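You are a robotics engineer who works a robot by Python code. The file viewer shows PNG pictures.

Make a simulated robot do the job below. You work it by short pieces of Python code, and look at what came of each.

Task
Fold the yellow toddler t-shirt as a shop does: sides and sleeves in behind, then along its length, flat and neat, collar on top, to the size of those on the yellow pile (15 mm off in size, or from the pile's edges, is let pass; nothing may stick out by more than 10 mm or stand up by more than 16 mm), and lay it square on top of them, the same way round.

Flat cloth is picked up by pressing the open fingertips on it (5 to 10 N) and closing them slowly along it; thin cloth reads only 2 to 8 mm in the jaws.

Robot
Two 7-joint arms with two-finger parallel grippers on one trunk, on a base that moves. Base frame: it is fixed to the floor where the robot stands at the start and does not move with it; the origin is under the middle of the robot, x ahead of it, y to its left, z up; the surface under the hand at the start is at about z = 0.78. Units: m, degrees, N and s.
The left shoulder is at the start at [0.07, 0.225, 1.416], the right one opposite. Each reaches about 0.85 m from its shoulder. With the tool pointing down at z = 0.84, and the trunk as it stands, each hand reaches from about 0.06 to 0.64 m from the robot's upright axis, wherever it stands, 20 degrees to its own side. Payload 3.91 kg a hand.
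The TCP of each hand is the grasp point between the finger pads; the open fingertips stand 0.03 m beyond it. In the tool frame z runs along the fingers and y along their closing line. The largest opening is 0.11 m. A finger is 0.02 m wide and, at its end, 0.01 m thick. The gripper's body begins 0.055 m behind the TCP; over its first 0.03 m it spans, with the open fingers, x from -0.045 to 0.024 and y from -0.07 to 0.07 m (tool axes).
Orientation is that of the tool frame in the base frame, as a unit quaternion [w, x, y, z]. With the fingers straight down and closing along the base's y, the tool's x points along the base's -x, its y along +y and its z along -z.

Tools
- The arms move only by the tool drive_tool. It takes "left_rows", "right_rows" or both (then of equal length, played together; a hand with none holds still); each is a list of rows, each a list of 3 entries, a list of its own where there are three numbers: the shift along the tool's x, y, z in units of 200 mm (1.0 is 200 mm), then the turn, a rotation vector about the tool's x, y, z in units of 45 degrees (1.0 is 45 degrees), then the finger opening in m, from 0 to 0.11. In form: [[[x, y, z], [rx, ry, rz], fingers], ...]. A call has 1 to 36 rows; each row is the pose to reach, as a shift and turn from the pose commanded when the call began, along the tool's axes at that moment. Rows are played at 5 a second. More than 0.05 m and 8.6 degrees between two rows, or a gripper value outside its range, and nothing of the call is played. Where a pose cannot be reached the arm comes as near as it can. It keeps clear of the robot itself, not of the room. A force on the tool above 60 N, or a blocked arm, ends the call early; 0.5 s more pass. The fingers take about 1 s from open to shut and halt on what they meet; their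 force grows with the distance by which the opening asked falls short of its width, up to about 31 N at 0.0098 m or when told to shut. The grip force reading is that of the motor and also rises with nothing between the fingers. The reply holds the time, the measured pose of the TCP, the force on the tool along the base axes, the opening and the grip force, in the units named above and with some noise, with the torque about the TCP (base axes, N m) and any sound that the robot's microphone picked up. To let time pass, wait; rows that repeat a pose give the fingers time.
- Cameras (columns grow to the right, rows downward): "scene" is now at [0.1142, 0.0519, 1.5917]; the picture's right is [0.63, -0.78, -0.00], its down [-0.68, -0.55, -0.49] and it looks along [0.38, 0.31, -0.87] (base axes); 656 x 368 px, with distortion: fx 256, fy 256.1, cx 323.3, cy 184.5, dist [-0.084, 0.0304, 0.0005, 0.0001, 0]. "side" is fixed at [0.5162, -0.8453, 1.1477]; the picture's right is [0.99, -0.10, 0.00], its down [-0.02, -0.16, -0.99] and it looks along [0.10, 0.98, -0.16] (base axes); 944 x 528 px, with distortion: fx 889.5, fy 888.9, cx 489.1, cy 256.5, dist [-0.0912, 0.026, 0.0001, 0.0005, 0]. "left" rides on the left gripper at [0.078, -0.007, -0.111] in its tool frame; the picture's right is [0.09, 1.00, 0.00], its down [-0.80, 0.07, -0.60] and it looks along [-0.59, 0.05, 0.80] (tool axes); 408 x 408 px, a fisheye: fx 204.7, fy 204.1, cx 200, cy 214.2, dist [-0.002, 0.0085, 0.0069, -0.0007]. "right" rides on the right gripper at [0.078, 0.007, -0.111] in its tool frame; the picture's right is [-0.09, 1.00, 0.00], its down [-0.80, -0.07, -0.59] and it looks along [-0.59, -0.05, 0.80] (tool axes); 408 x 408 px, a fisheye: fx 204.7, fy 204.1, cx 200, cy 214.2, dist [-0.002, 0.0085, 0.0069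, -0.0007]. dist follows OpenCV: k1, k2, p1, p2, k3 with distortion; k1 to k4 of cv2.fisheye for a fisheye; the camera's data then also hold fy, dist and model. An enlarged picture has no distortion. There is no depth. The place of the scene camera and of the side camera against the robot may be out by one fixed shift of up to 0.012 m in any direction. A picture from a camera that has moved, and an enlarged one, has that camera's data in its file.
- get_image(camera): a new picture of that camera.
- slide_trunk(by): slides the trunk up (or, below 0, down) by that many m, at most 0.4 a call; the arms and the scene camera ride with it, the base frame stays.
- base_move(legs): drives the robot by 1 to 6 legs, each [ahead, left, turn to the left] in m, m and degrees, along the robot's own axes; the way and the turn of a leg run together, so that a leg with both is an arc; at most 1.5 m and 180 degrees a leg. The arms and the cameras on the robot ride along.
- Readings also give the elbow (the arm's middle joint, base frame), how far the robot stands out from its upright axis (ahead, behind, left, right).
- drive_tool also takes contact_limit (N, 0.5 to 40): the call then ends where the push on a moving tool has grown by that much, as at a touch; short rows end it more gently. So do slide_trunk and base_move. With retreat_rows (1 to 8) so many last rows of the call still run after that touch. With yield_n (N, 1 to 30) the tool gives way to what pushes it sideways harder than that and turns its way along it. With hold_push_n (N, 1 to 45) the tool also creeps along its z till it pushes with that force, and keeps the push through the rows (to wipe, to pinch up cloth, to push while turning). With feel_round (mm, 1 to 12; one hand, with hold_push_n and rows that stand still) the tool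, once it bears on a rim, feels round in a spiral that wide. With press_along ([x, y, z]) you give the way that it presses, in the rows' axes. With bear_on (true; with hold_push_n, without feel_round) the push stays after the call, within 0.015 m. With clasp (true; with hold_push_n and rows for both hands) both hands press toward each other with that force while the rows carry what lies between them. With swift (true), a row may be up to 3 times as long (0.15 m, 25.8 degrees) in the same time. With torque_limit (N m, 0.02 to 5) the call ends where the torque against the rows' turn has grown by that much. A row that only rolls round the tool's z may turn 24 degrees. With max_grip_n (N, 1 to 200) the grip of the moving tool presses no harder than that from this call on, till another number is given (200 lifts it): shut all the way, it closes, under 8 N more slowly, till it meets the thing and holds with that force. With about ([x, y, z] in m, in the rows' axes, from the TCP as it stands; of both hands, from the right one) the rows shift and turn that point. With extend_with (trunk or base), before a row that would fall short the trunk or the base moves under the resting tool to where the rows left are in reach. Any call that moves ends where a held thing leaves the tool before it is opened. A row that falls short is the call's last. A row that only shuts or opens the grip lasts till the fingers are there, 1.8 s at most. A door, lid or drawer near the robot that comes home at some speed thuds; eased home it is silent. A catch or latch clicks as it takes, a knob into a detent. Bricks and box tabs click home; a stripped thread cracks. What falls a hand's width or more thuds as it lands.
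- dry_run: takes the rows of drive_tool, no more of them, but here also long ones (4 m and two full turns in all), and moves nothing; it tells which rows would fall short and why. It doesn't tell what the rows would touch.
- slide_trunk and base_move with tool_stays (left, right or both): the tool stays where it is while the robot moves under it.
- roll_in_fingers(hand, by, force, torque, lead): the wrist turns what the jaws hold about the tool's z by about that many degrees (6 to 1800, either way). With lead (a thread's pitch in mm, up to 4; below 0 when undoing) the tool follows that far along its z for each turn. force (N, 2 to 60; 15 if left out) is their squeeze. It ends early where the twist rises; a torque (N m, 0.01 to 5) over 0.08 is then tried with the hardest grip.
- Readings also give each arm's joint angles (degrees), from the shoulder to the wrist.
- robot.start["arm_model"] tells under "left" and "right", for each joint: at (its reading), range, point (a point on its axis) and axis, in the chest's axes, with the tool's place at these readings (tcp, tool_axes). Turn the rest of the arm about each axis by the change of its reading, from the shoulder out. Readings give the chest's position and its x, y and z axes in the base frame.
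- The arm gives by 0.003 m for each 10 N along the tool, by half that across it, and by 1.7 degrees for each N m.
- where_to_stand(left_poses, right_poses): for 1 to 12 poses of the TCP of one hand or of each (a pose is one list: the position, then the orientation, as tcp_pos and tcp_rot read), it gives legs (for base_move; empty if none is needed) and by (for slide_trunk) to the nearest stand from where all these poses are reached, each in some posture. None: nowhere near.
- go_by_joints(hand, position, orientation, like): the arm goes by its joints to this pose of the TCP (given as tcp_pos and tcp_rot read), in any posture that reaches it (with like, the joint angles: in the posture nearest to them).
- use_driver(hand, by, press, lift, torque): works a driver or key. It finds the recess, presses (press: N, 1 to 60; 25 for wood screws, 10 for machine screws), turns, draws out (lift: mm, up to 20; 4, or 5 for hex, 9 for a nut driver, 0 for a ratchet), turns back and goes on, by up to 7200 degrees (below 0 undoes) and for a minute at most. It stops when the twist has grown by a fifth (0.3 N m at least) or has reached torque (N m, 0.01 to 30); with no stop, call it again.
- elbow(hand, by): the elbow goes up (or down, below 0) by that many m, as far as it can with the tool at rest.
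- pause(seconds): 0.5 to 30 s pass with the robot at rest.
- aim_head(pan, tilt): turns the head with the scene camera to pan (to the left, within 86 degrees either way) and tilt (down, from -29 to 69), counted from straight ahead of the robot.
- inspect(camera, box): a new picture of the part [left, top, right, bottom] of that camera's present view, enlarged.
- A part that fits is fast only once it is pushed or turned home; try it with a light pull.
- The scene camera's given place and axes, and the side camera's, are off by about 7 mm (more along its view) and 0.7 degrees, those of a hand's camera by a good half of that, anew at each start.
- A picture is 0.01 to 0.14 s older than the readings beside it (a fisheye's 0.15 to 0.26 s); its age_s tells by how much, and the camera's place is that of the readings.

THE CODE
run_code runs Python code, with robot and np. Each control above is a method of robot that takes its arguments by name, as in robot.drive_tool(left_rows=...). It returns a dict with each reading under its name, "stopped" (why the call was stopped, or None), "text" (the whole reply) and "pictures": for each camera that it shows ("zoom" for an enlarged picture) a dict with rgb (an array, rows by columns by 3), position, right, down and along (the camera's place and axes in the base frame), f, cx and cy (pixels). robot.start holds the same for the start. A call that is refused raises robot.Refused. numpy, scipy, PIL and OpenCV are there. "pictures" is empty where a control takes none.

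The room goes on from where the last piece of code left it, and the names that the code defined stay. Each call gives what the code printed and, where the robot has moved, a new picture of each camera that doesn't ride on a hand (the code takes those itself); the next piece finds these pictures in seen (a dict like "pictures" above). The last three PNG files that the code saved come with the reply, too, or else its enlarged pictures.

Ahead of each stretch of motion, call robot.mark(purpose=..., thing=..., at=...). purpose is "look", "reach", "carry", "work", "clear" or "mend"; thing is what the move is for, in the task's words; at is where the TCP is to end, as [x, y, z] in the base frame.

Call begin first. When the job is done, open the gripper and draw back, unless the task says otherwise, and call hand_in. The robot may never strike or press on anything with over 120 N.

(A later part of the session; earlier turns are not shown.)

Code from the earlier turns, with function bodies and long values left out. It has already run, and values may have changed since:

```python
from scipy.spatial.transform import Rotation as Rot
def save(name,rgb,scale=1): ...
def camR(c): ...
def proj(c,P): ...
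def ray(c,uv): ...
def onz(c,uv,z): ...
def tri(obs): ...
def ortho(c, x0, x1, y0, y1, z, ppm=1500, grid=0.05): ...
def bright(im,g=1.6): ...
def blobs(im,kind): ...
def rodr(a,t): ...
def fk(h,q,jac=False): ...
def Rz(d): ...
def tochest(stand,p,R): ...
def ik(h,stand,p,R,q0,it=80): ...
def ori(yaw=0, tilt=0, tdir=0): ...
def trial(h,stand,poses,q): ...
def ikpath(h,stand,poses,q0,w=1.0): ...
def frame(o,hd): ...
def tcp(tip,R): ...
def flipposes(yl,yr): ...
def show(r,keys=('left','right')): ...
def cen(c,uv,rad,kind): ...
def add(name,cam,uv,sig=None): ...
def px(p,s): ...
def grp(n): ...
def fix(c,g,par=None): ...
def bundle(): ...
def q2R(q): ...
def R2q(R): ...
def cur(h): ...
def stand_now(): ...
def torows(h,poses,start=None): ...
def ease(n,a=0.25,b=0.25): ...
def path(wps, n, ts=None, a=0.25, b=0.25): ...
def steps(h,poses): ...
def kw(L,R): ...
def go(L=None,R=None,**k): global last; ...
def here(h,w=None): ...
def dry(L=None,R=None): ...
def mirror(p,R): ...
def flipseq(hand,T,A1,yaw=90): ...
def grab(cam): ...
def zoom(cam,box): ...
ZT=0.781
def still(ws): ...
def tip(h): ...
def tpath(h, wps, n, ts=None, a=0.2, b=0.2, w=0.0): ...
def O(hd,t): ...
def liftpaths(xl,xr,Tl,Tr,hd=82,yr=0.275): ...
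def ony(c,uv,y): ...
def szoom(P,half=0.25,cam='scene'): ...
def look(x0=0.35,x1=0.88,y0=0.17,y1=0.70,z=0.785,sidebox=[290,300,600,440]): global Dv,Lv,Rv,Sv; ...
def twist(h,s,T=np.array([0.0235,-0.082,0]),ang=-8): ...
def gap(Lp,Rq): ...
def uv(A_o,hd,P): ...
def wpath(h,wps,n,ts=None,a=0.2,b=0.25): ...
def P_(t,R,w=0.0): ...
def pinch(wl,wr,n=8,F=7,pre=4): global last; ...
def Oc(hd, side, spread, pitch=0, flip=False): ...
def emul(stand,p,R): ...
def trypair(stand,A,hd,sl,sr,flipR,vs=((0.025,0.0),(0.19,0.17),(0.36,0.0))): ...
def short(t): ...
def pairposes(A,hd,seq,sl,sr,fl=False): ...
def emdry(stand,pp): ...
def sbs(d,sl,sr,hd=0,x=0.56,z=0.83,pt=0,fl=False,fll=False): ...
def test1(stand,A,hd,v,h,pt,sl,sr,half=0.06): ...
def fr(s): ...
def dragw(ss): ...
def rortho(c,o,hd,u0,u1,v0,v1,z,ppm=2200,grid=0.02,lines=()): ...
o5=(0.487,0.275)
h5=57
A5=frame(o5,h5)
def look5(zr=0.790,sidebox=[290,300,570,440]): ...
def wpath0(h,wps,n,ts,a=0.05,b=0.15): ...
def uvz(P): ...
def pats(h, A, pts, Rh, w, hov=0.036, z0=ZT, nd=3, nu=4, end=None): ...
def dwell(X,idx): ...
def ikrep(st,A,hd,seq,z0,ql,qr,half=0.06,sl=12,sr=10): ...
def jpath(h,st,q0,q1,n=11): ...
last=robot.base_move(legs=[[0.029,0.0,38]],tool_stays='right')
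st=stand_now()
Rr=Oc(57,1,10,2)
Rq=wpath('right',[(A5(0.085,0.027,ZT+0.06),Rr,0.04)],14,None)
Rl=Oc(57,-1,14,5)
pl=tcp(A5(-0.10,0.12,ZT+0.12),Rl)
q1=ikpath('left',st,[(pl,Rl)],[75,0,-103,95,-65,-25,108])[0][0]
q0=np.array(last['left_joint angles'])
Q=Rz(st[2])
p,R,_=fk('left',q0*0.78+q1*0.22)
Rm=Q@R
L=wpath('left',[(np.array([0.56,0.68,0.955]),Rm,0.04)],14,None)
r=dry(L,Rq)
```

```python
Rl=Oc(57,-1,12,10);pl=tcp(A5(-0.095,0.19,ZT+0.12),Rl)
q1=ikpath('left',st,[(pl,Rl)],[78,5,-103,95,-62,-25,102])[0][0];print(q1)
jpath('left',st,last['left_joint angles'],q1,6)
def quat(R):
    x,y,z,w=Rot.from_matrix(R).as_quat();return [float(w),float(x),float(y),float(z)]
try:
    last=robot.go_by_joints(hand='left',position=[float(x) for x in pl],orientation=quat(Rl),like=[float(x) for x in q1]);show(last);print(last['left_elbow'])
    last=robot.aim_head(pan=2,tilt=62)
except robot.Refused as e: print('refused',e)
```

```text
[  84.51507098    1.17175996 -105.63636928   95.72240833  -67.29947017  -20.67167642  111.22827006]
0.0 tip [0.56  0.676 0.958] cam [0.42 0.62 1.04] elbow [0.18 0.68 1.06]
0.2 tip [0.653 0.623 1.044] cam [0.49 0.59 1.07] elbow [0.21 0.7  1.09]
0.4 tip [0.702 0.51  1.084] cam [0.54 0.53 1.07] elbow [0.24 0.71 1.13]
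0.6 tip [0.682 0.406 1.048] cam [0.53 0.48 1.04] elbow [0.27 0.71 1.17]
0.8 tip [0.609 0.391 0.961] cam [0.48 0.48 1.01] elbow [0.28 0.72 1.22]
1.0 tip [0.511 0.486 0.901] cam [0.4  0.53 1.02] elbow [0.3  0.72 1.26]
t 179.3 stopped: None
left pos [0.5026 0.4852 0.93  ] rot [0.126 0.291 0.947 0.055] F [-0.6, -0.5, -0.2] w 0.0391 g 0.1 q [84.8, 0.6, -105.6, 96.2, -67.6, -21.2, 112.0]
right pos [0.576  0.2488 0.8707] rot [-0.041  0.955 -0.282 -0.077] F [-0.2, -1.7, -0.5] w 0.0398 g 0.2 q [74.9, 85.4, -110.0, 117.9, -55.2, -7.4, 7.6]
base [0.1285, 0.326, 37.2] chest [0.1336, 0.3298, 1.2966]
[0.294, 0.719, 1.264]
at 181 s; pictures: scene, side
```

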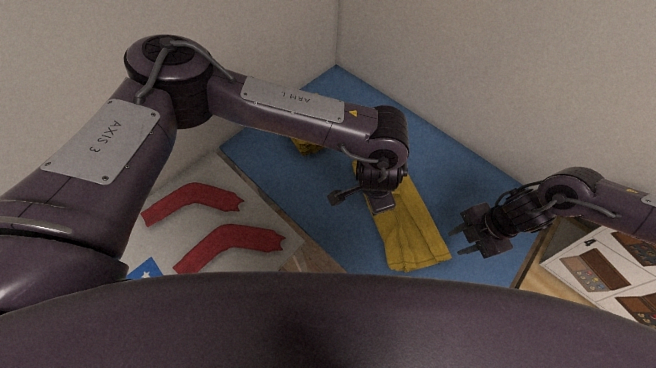

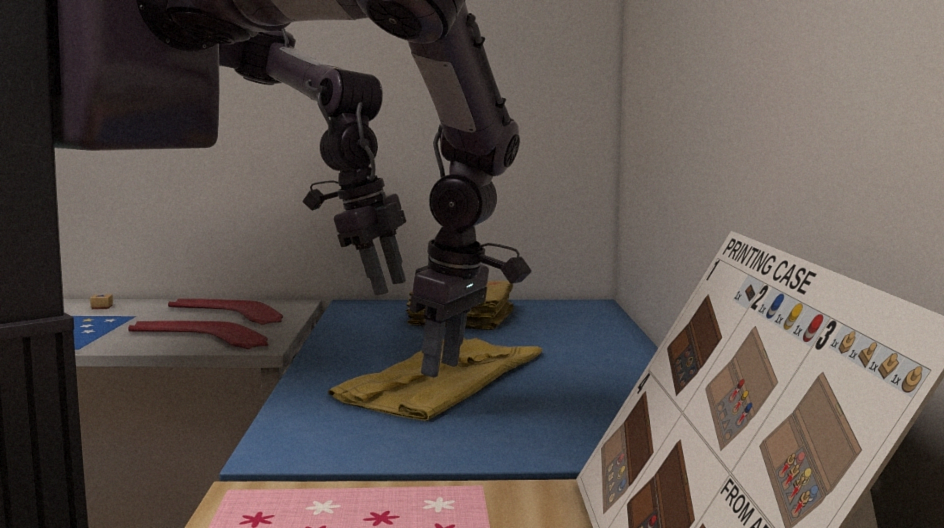

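```python
def tst(sl,sr,seq,ul=-0.058,ur=0.062,A=A5,hd=57,z0=ZT,pre=True):
    L=[];R_=[]
    for v,h,pt in seq:
        Rl=Oc(hd,-1,sl,pt);Rr=Oc(hd,1,sr,pt)
        L.append((tcp(A(ul,v,z0+h),Rl),Rl,0.04));R_.append((tcp(A(ur,v,z0+h),Rr),Rr,0.04))
    return short(robot.dry_run(**kw(L,R_))['text'])
sq=[(0.07,0.06,4),(0.03,0.03,3),(0.03,0.003,3),(0.07,0.05,5),(0.12,0.10,5),(0.183,0.14,5),(0.25,0.115,5),(0.30,0.06,3),(0.32,0.025,0),(0.36,0.015,0),(0.35,0.004,-6)]
for sl,sr in ((4,4),(6,6),(8,8),(10,10)): print(sl,sr,tst(sl,sr,sq))
```

```text
4 4 left hand : row 1, 2, 3, 4, 10, 11 (row 1: the arm would meet the robot's body; short by 0.007 m and 1.0 degrees; the last pose is in reach with the trunk moved by -0.15 m)
6 6 left hand : row 2, 3, 4, 10, 11 (row 2: the arm would meet the robot's body; short by 0.043 m and 1.0 degrees; the last pose is in reach with the trunk moved by -0.1 m)
8 8 left hand : row 2, 3, 10, 11 (row 2: the arm would meet the robot's body; short by 0.025 m and 1.0 degrees; the last pose is in reach with the trunk moved by -0.1 m)
10 10 left hand : row 11 (row 11: the arm would meet the robot's body; short by 0.012 m and 5.0 degrees; another posture of the arm reaches the last pose)
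at 181 s; pictures: scene, side
```

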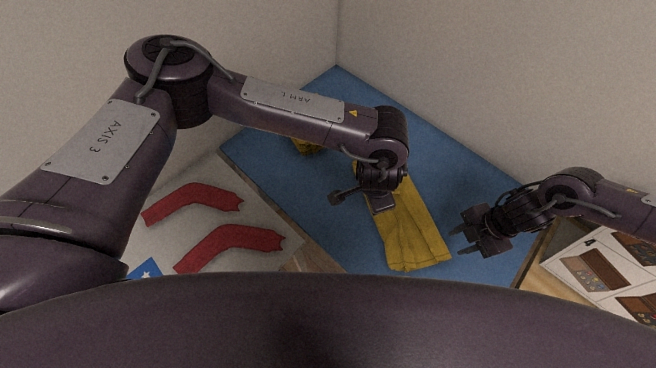

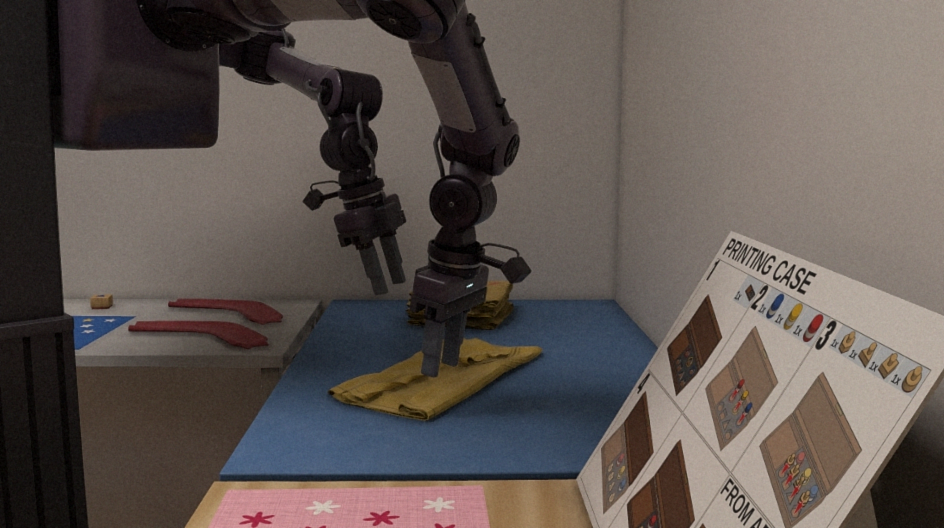

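```python
Rl=Oc(57,-1,11,2);Rr=Oc(57,1,11,2)
L=wpath('left',[(A5(-0.066,0.06,ZT+0.06),Rl,0.04),(A5(-0.060,0.035,ZT+0.028),Rl,0.04)],11,None)
Rq=wpath('right',[(A5(0.062,0.027,ZT+0.028),Rr,0.04)],11,None)
r=dry(L,Rq)
robot.mark(purpose='reach',thing='hem corners of the yellow t-shirt',at=[float(x) for x in L[-1][0]])
if 'every row' in r['text']: go(L,Rq)
look5(sidebox=[310,350,470,435])
save('a.png',np.hstack([rortho(c,o5,h5,-0.12,0.12,-0.04,0.14,0.790,2400) for c in (Sv,Lv,Rv)]))
```

```text
steps (np.float64(0.021), np.float64(1.1)) (np.float64(0.0042), np.float64(0.1)) | every row is in reach
t 183.3 stopped: None
left pos [0.4503 0.339  0.8386] rot [ 0.097  0.285  0.953 -0.012] F [-0.5, 0.1, 0.5] w 0.0391 g 0.0 q [66.8, -16.6, -110.7, 82.8, -63.7, -27.3, 115.8]
right pos [0.5574 0.2596 0.8382] rot [-0.045  0.955 -0.281 -0.087] F [0.7, -0.7, 2.1] w 0.0398 g 0.0 q [70.4, 81.0, -112.2, 115.9, -48.5, -9.3, 8.1]
base [0.1285, 0.326, 37.2] chest [0.1335, 0.3292, 1.2959]
at 183 s; pictures: scene, side, b.png, c.png, a.png
```

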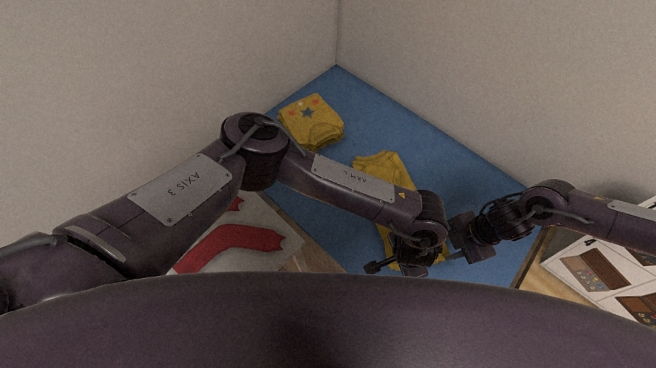

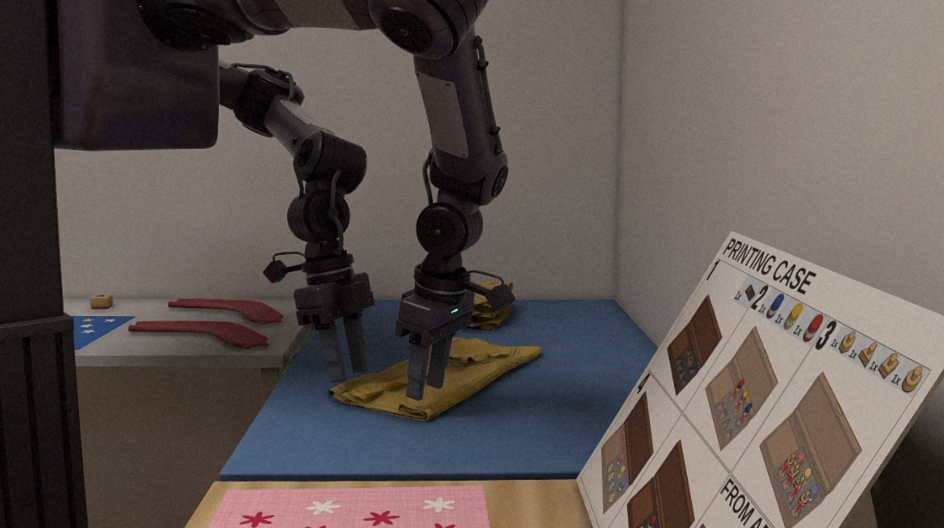

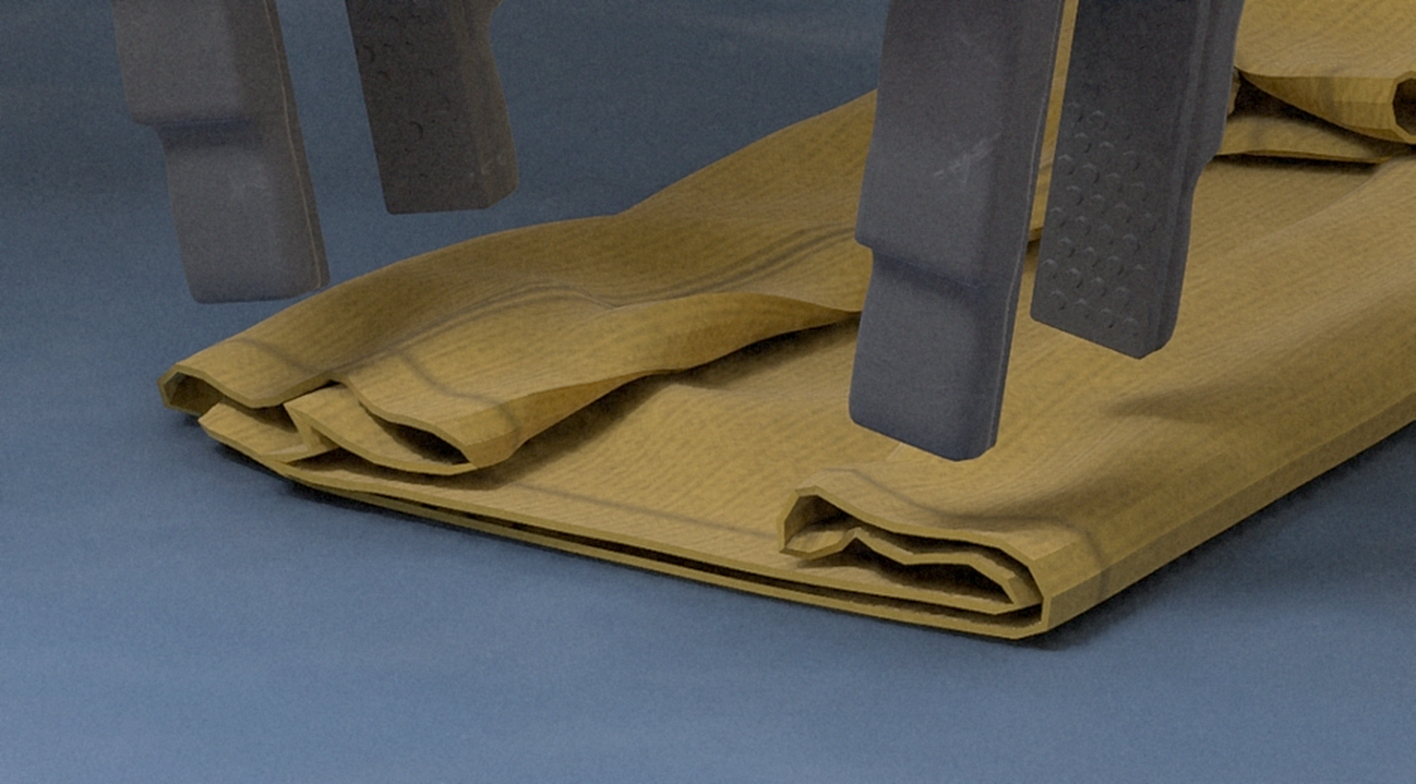

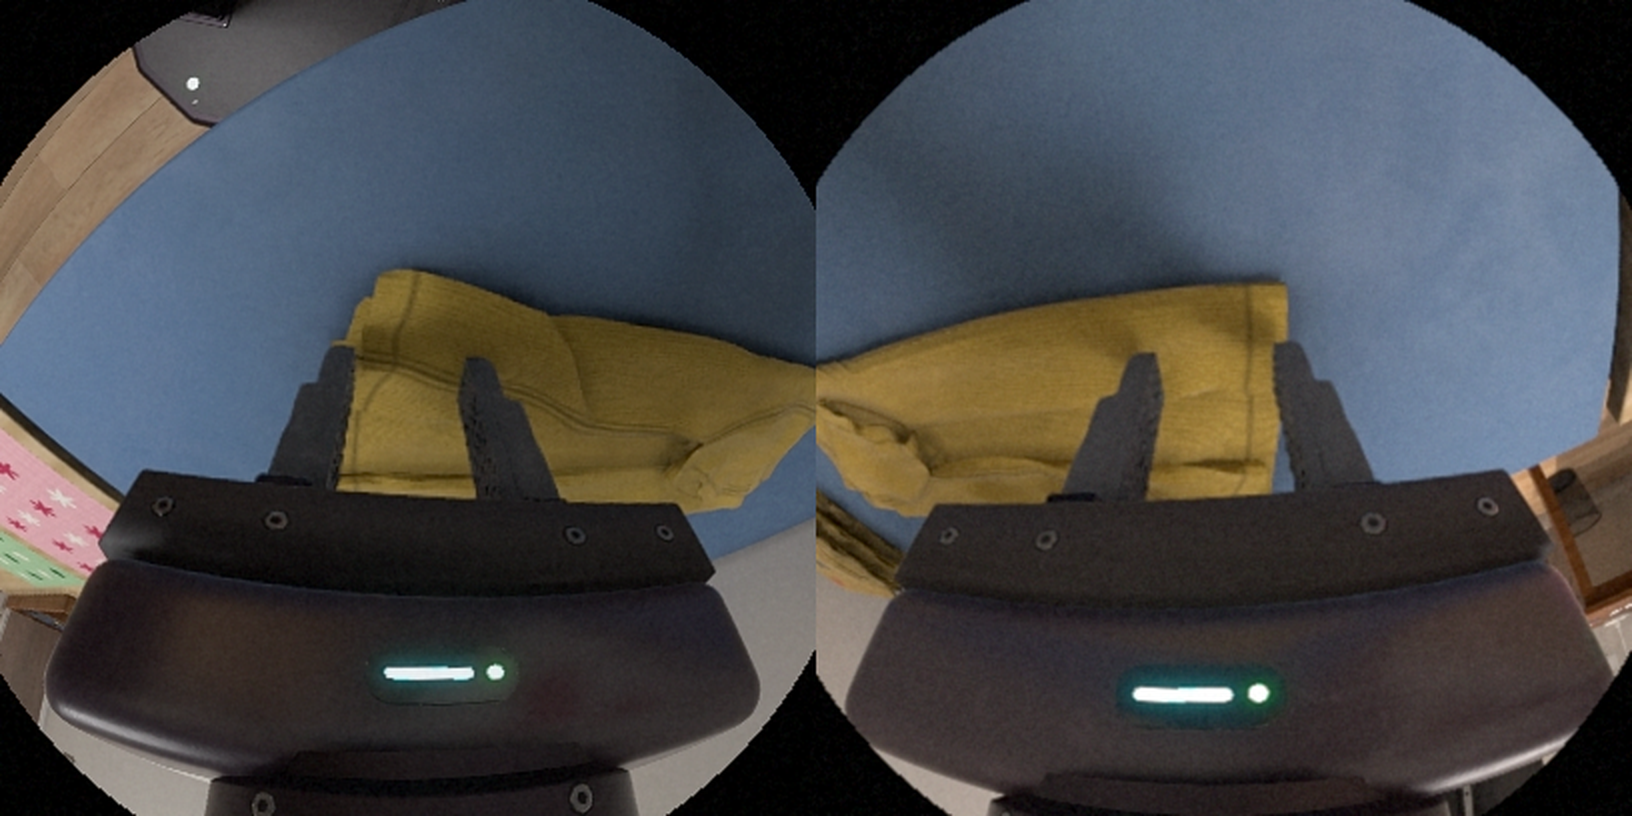

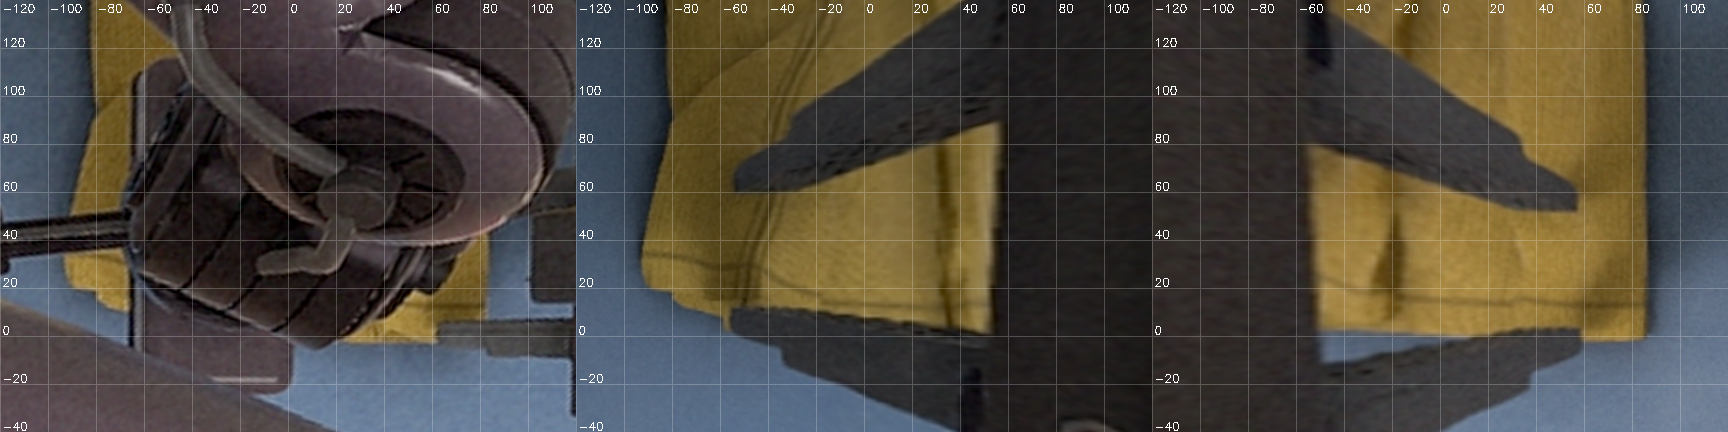

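```python
L=wpath('left',[(A5(-0.060,0.040,ZT+0.005),Rl,0.04)],4,None)
Rq=wpath('right',[(A5(0.062,0.026,ZT+0.004),Rr,0.04)],4,None)
robot.mark(purpose='work',thing='hem corners of the yellow t-shirt',at=[float(x) for x in L[-1][0]])
go(L,Rq)
def pinch2(w,ev,travel,n=9,F=7,pre=3,hands=('left','right'),**k):
    global last
    kk={}
    for h in hands:
        R=cur(h)[1];rows=[]
        for ww in [w]*pre+list(np.linspace(w,0,n+1)[1:])+[0,0]:
            d=R.T@(ev*min((w-ww)/2,travel))/0.2
            rows.append([[float(x) for x in d],[0,0,0],float(ww)])
        kk[h+'_rows']=rows
    last=robot.drive_tool(**kk,hold_push_n=F,**k);show(last)
ev5=A5(0,1,0)-A5(0,0,0)
pinch2(0.04,ev5,0.016)
print(uvz(tip('left')),uvz(tip('right')))
look5(sidebox=[310,350,470,435])
```

```text
t 184.5 stopped: None
left pos [0.4525 0.3429 0.8158] rot [ 0.095  0.281  0.955 -0.011] F [-0.9, 0.0, 0.4] w 0.0391 g 0.0 q [62.3, -15.5, -110.6, 78.9, -61.9, -29.8, 110.5]
right pos [0.5574 0.2596 0.8165] rot [-0.045  0.955 -0.281 -0.088] F [1.6, 0.3, 4.4] w 0.0398 g 0.1 q [71.3, 77.8, -117.1, 112.5, -44.2, -8.9, 7.4]
base [0.1285, 0.326, 37.2] chest [0.1329, 0.3294, 1.2961]
t 192.4 stopped: None
left pos [0.4622 0.3557 0.8143] rot [ 0.097  0.285  0.953 -0.013] F [-1.8, -2.4, 6.4] w 0.0084 g 9.8 q [63.0, -13.9, -110.2, 78.3, -60.5, -28.5, 107.6]
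right pos [0.5656 0.2727 0.8158] rot [-0.043  0.955 -0.281 -0.088] F [-0.2, -2.2, 7.3] w 0.0079 g 8.8 q [71.4, 75.0, -116.0, 110.5, -45.3, -8.1, 8.9]
base [0.1285, 0.326, 37.2] chest [0.1323, 0.3288, 1.2959]
[-0.059   0.0551  0.0039] [0.0614 0.0418 0.0054]
at 192 s; pictures: scene, side, b.png, c.png, a.png
```

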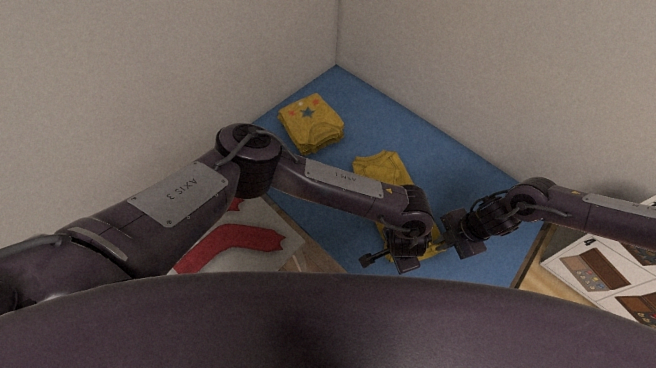

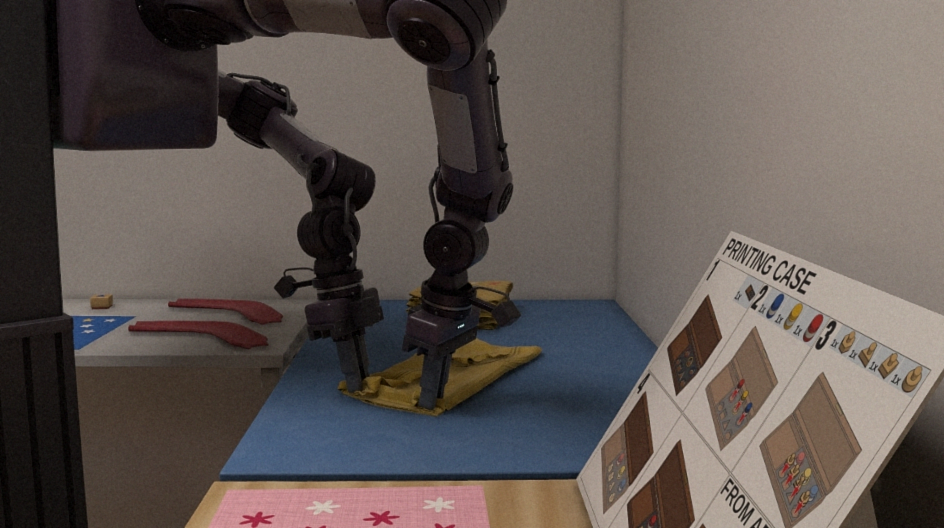

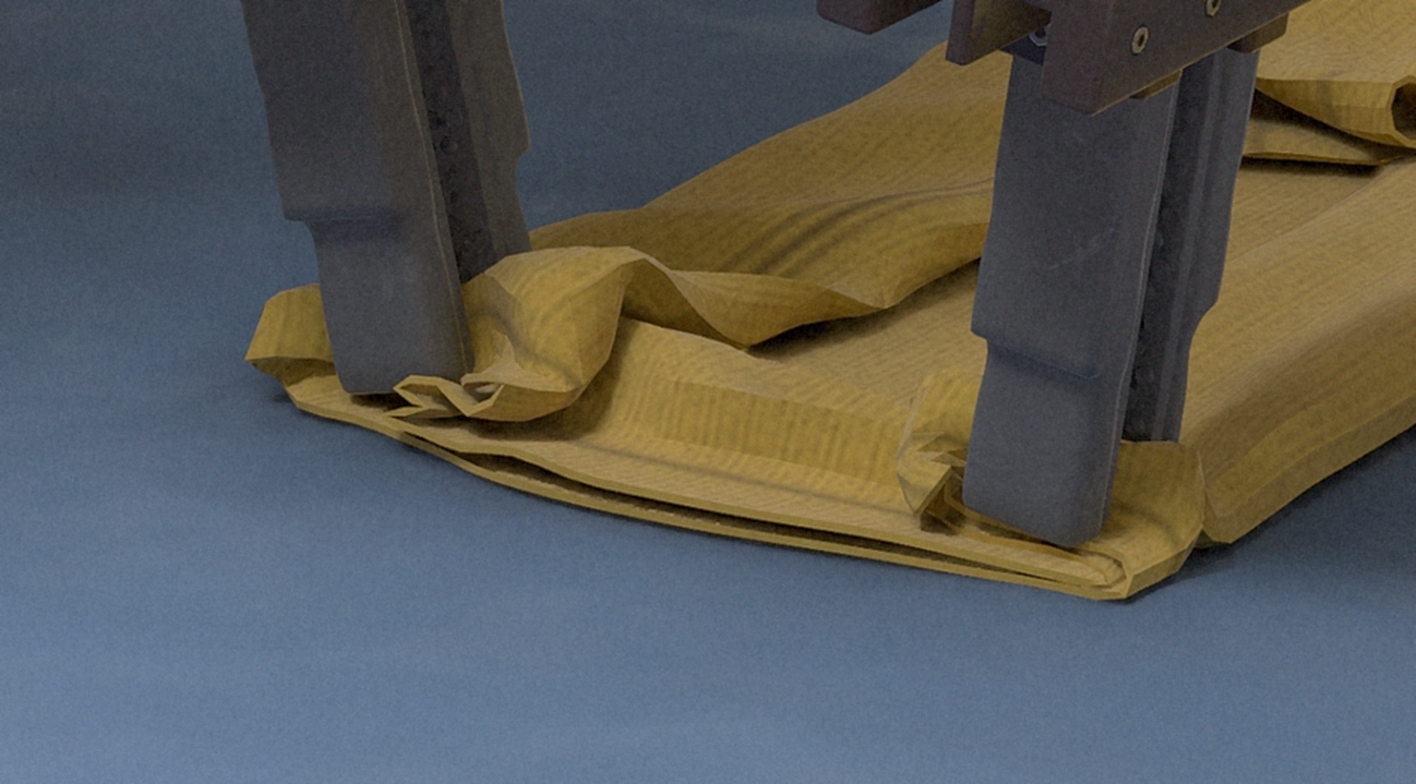

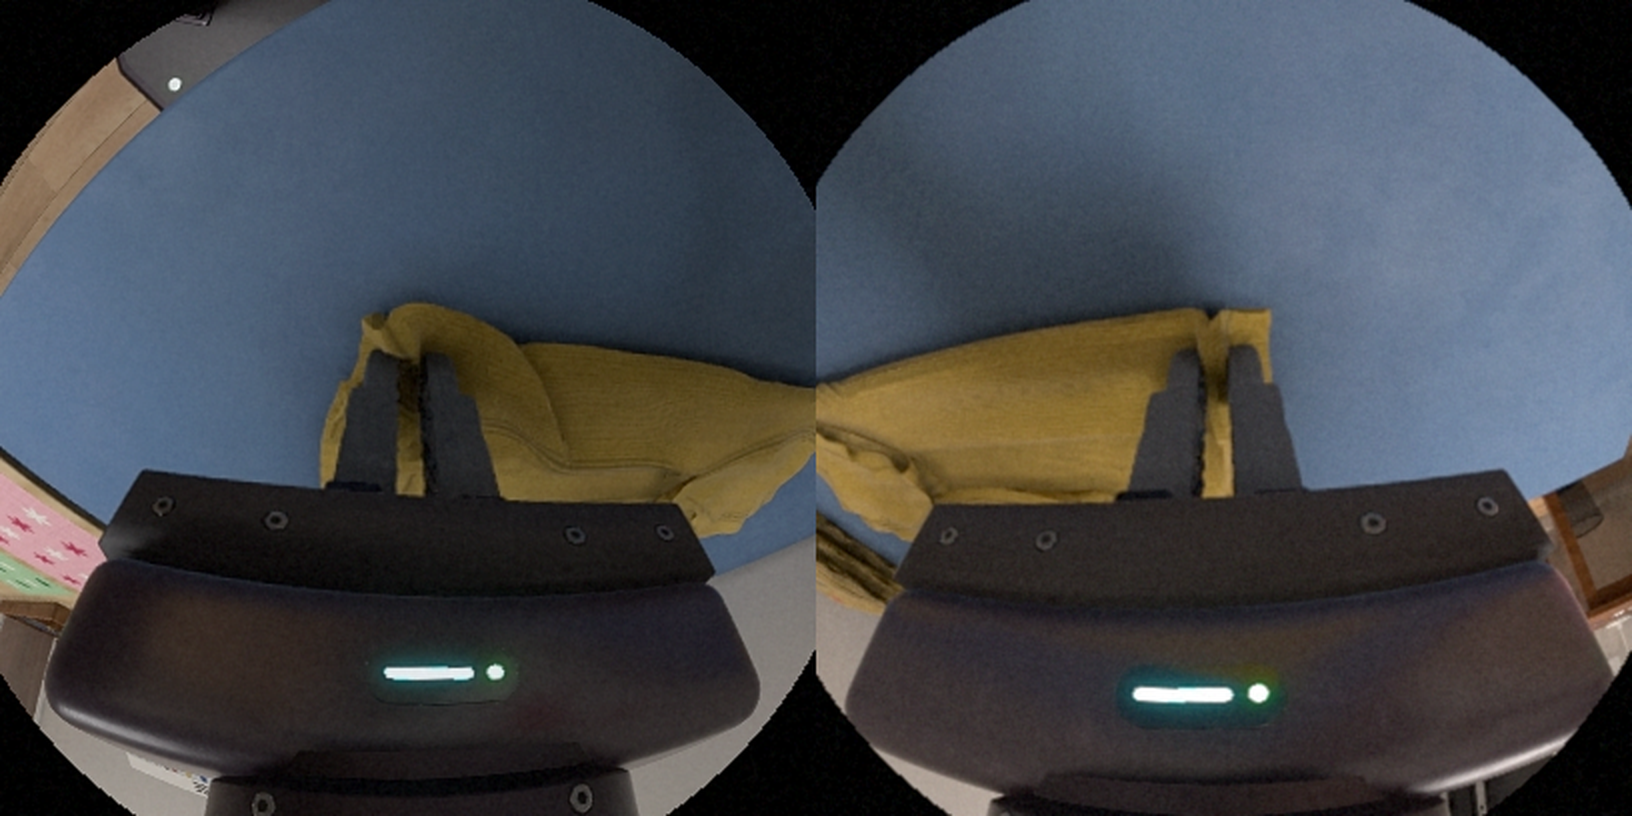

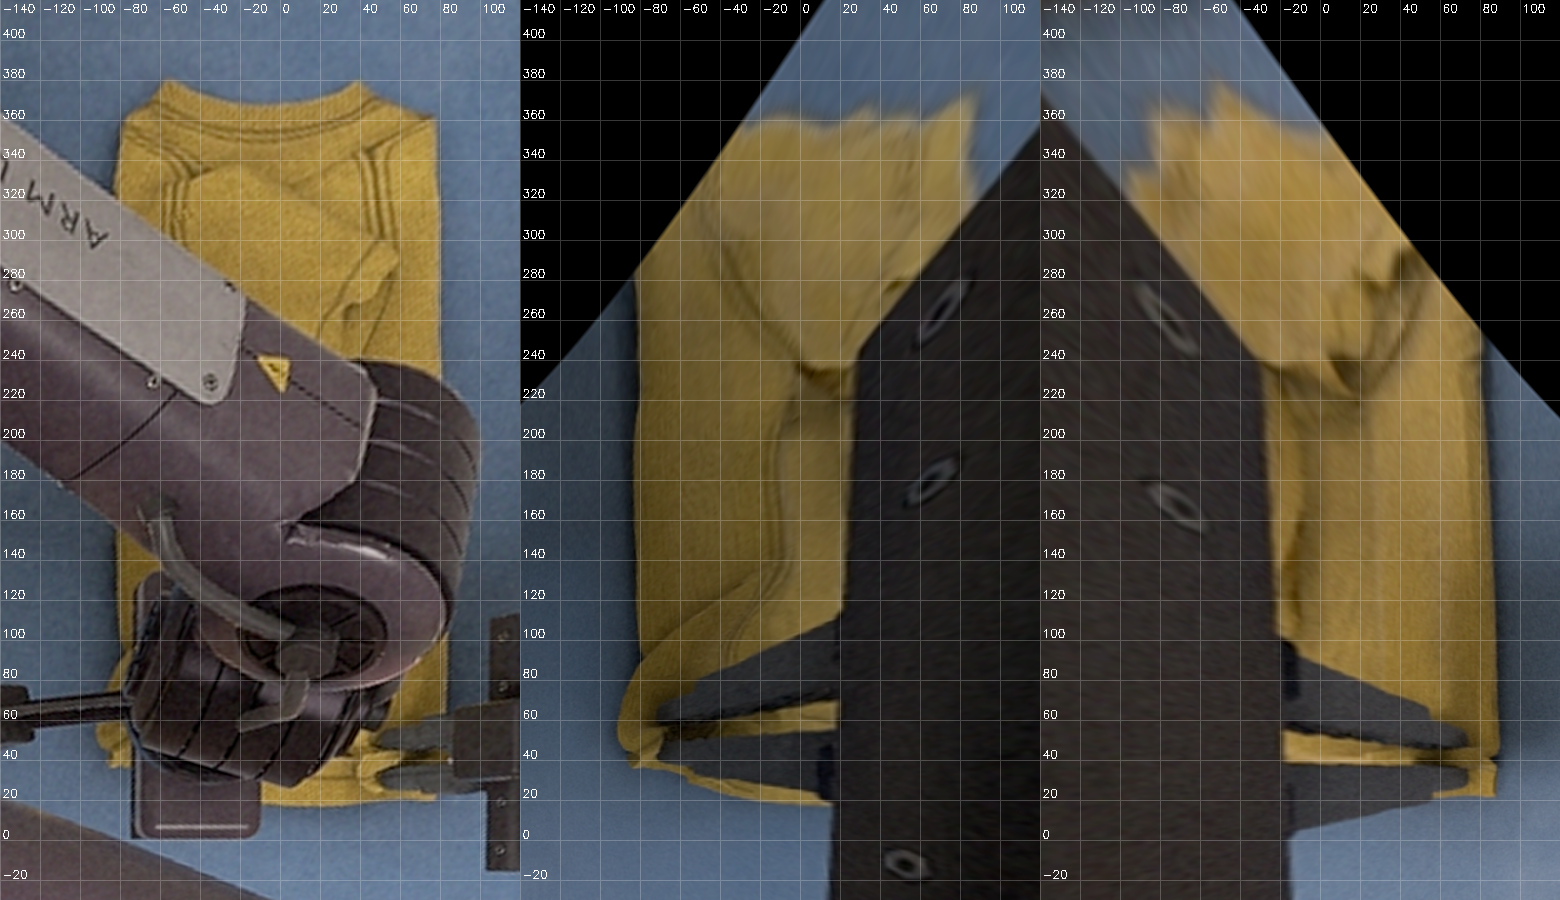

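```python
vl,vr=0.055,0.042
def arc(pts,n,ts=None,a=0.2,b=0.2,hd=57,A=A5,z0=ZT,sl=11,sr=11):
    # pts: (ul,vl,ur,vr,h,pitch)
    L=tpath('left',[(A(p[0],p[1],z0+p[4]),Oc(hd,-1,sl,p[5])) for p in pts],n,ts,a,b)
    R_=tpath('right',[(A(p[2],p[3],z0+p[4]),Oc(hd,1,sr,p[5])) for p in pts],n,ts,a,b)
    return L,R_
L,Rq=arc([(-0.059,0.062,0.0615,0.050,0.025,2),(-0.058,0.090,0.0615,0.079,0.068,2)],7,[0,0.3,1],b=0.1)
r=dry(L,Rq)
robot.mark(purpose='work',thing='hem of the yellow t-shirt, folded to the collar',at=[float(x) for x in L[-1][0]])
if 'every row' in r['text']: go(L,Rq)
look5(sidebox=[300,290,570,440])
```

```text
steps (np.float64(0.0116), np.float64(0.2)) (np.float64(0.0117), np.float64(0.1)) | every row is in reach
t 194.2 stopped: None
left pos [0.4818 0.385  0.8756] rot [ 0.095  0.281  0.955 -0.007] F [-0.6, 0.1, 1.2] w 0.0079 g 7.8 q [69.2, -10.3, -102.3, 84.5, -69.7, -26.0, 111.1]
right pos [0.5866 0.3034 0.8772] rot [-0.044  0.955 -0.281 -0.088] F [-1.1, -1.6, -0.7] w 0.0079 g 8.2 q [78.1, 75.7, -109.5, 114.3, -57.4, -4.9, 14.8]
base [0.1285, 0.326, 37.2] chest [0.1339, 0.3298, 1.2959]
at 194 s; pictures: scene, side, b.png, c.png, a.png
```

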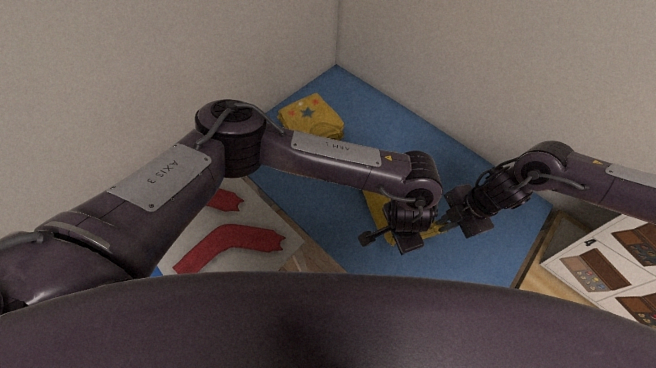

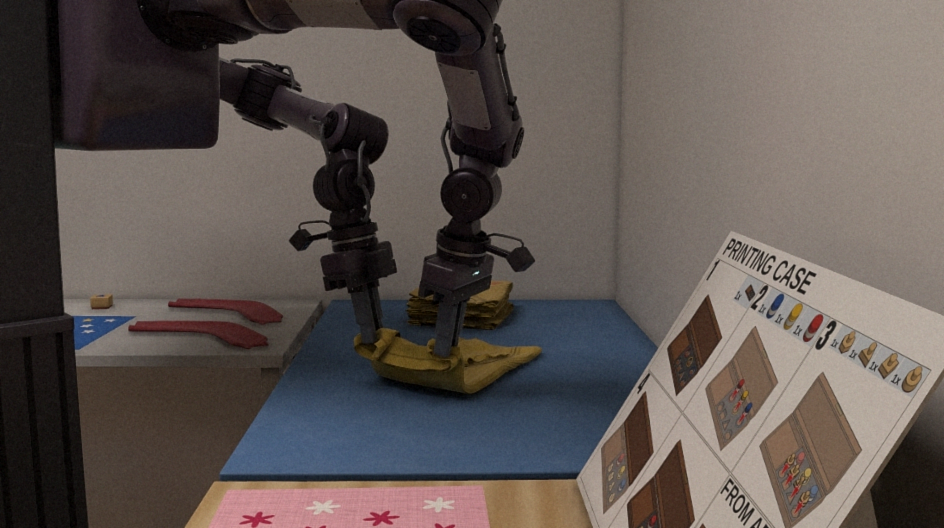

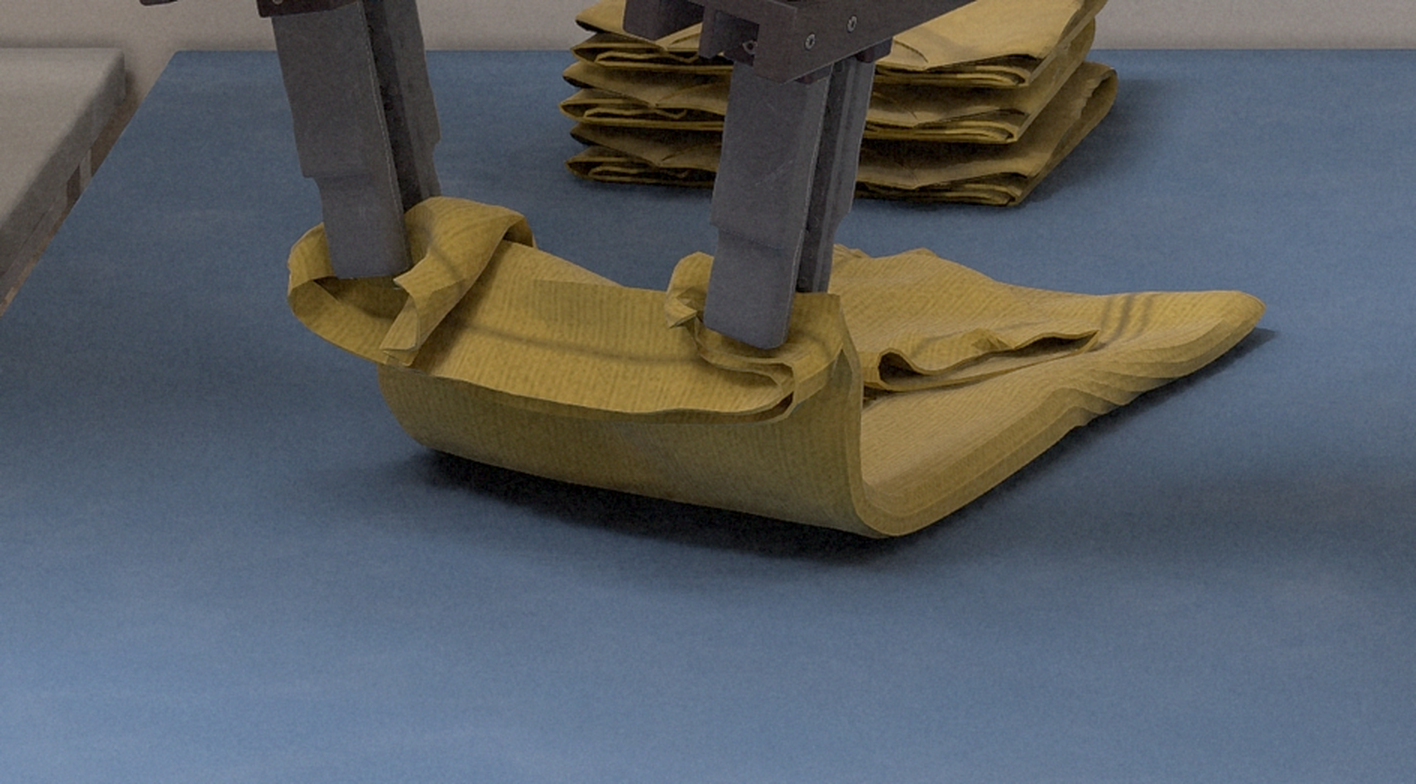

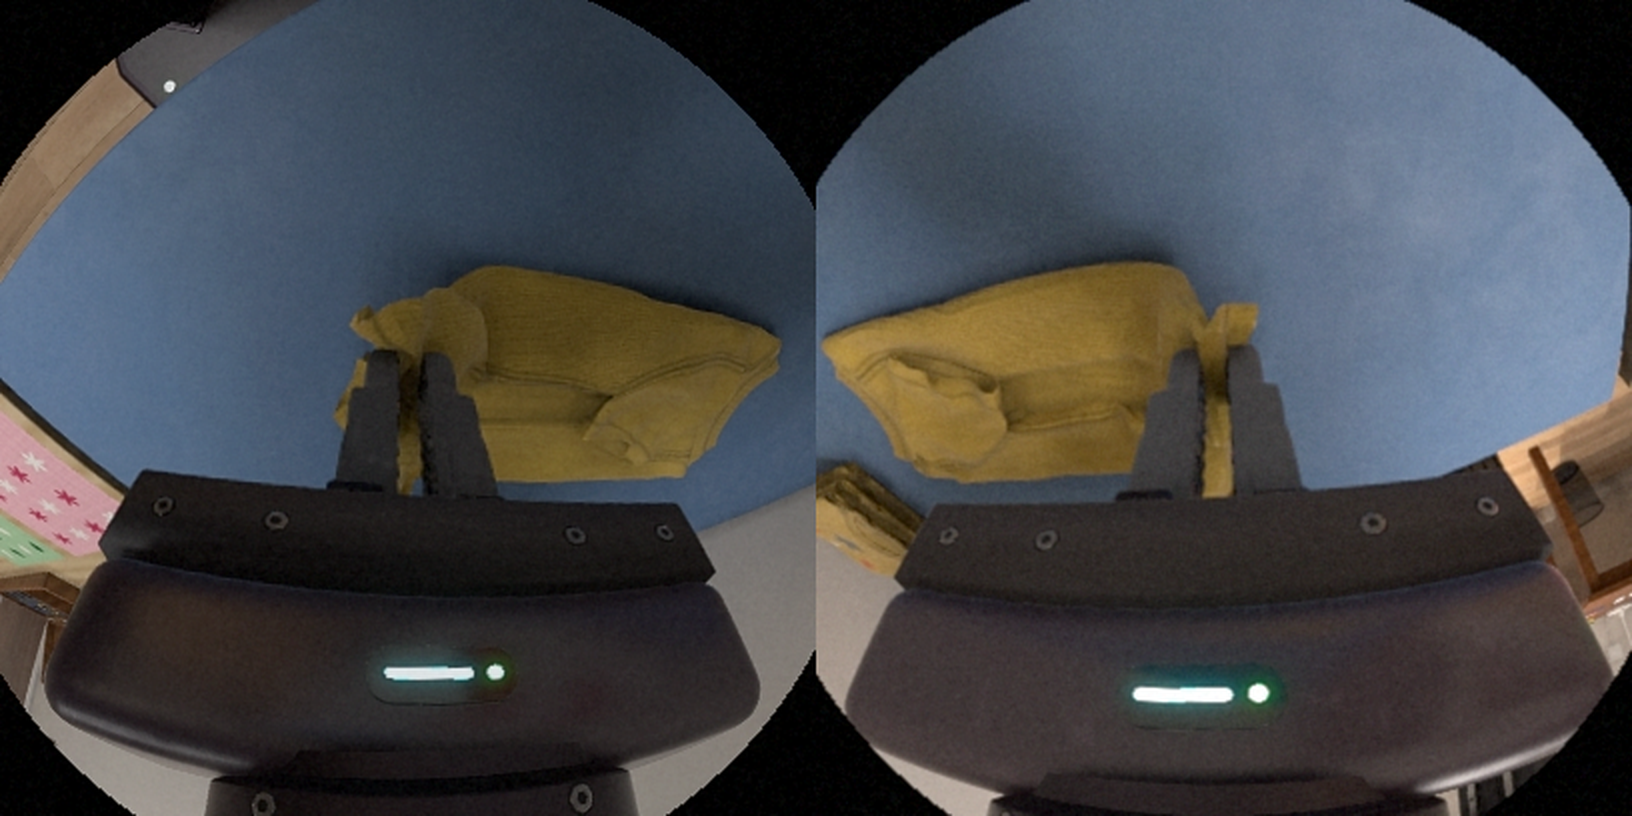

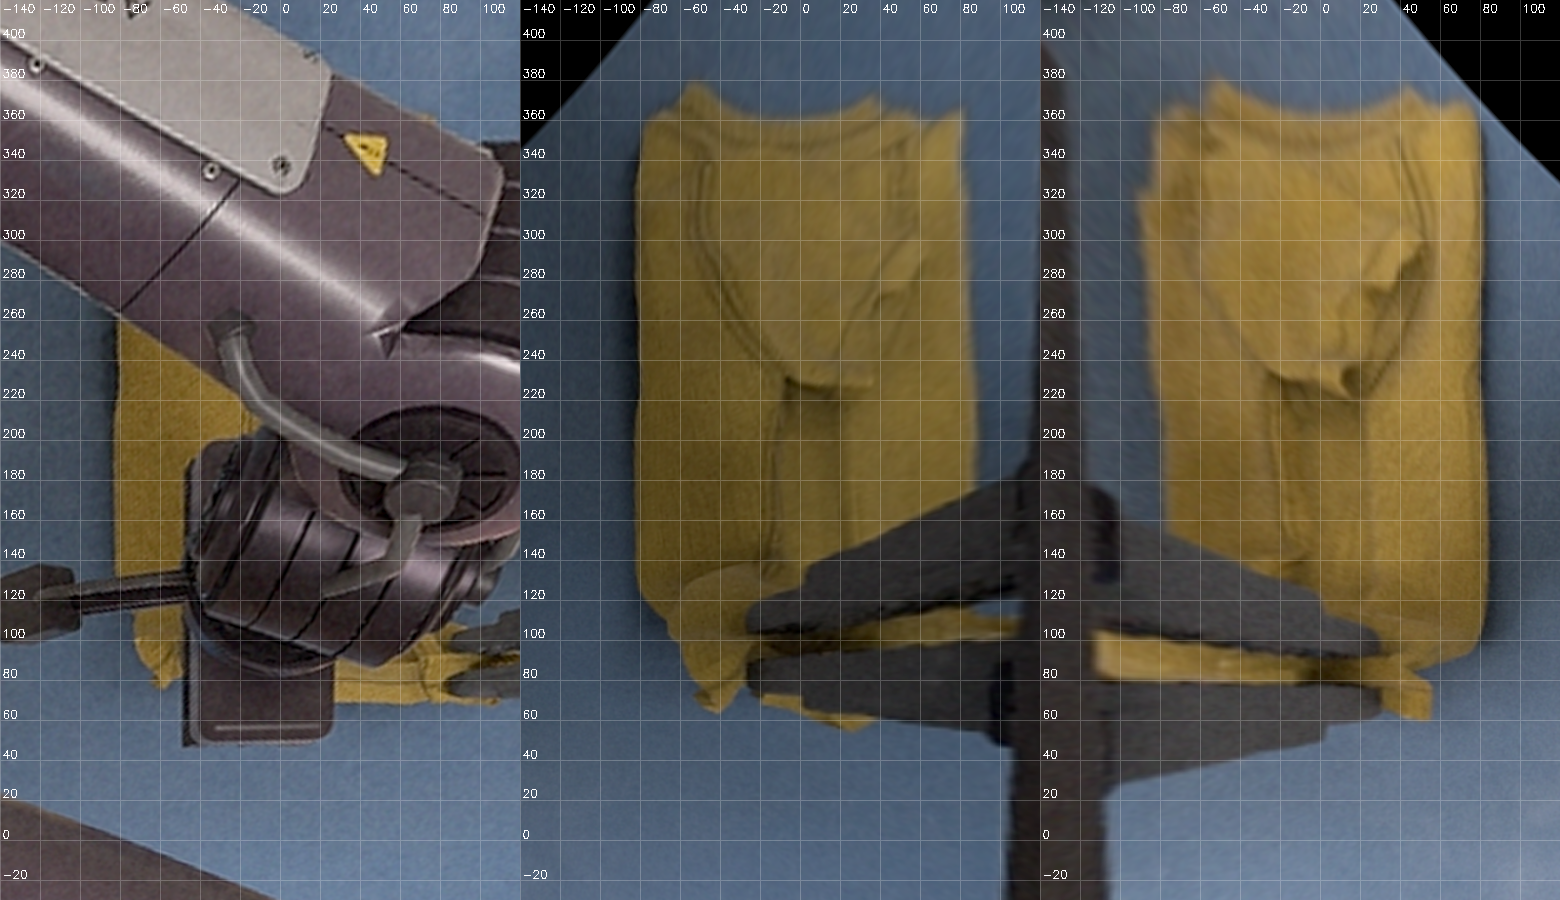

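```python
def onu(c,p,u,A=A5,o=o5,hd=h5):
    D=ray(c,p)[0];P=np.array(c['position']);eu=A(1,0,0)-A(0,0,0)
    t=((A(u,0,0)-P)@eu)/(D@eu);X=P+t*D
    return np.r_[uv(o,hd,X),round(X[2]-ZT,4)]
for p in [(1000,490),(940,518),(890,536),(865,525),(850,490),(848,420),(838,340),(835,295),(795,400)]:
    print(p,onu(Dv,px(p,1.5),0.081))
```

```text
(1000, 490) [0.081  0.172  0.0019]
(940, 518) [0.081  0.1369 0.0036]
(890, 536) [0.081  0.1089 0.0064]
(865, 525) [0.081  0.0954 0.0131]
(850, 490) [0.081  0.0874 0.0245]
(848, 420) [0.081  0.0864 0.0432]
(838, 340) [0.081  0.0812 0.0654]
(835, 295) [0.081  0.0797 0.0774]
(795, 400) [0.081  0.0591 0.0552]
at 194 s; pictures: none, as the robot has not moved
```

```python
def arc2(pl,pr,n,ts=None,a=0.2,b=0.2,hd=57,A=A5,z0=ZT,sl=11,sr=11):
    L=tpath('left',[(A(p[0],p[1],z0+p[2]),Oc(hd,-1,sl,p[3])) for p in pl],n,ts,a,b)
    R_=tpath('right',[(A(p[0],p[1],z0+p[2]),Oc(hd,1,sr,p[3])) for p in pr],n,ts,a,b)
    return L,R_
L,Rq=arc2([(-0.057,0.137,0.106,4),(-0.056,0.182,0.139,6),(-0.055,0.229,0.125,6),(-0.055,0.271,0.095,5)],
          [(0.061,0.130,0.113,4),(0.061,0.182,0.152,6),(0.0605,0.235,0.136,6),(0.060,0.280,0.103,5)],16,[0,1,2,3,4],a=0.12,b=0.12)
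r=dry(L,Rq)
if 'every row' in r['text']: go(L,Rq)
look5(sidebox=[330,270,570,410])
```

```text
steps (np.float64(0.0168), np.float64(0.5)) (np.float64(0.0197), np.float64(0.6)) | every row is in reach
t 197.9 stopped: None
left pos [0.5832 0.5334 0.9052] rot [0.104 0.286 0.952 0.014] F [-1.3, -2.1, 1.1] w 0.0079 g 7.8 q [79.1, -2.2, -101.1, 70.3, -65.0, -12.1, 90.0]
right pos [0.6931 0.4728 0.9134] rot [-0.067  0.955 -0.278 -0.078] F [-1.1, -1.9, 0.3] w 0.0079 g 8.6 q [84.7, 45.0, -105.0, 82.1, -62.8, 7.4, 17.7]
base [0.1285, 0.326, 37.2] chest [0.1347, 0.3316, 1.2957]
at 198 s; pictures: scene, side, b.png, c.png, a.png
```

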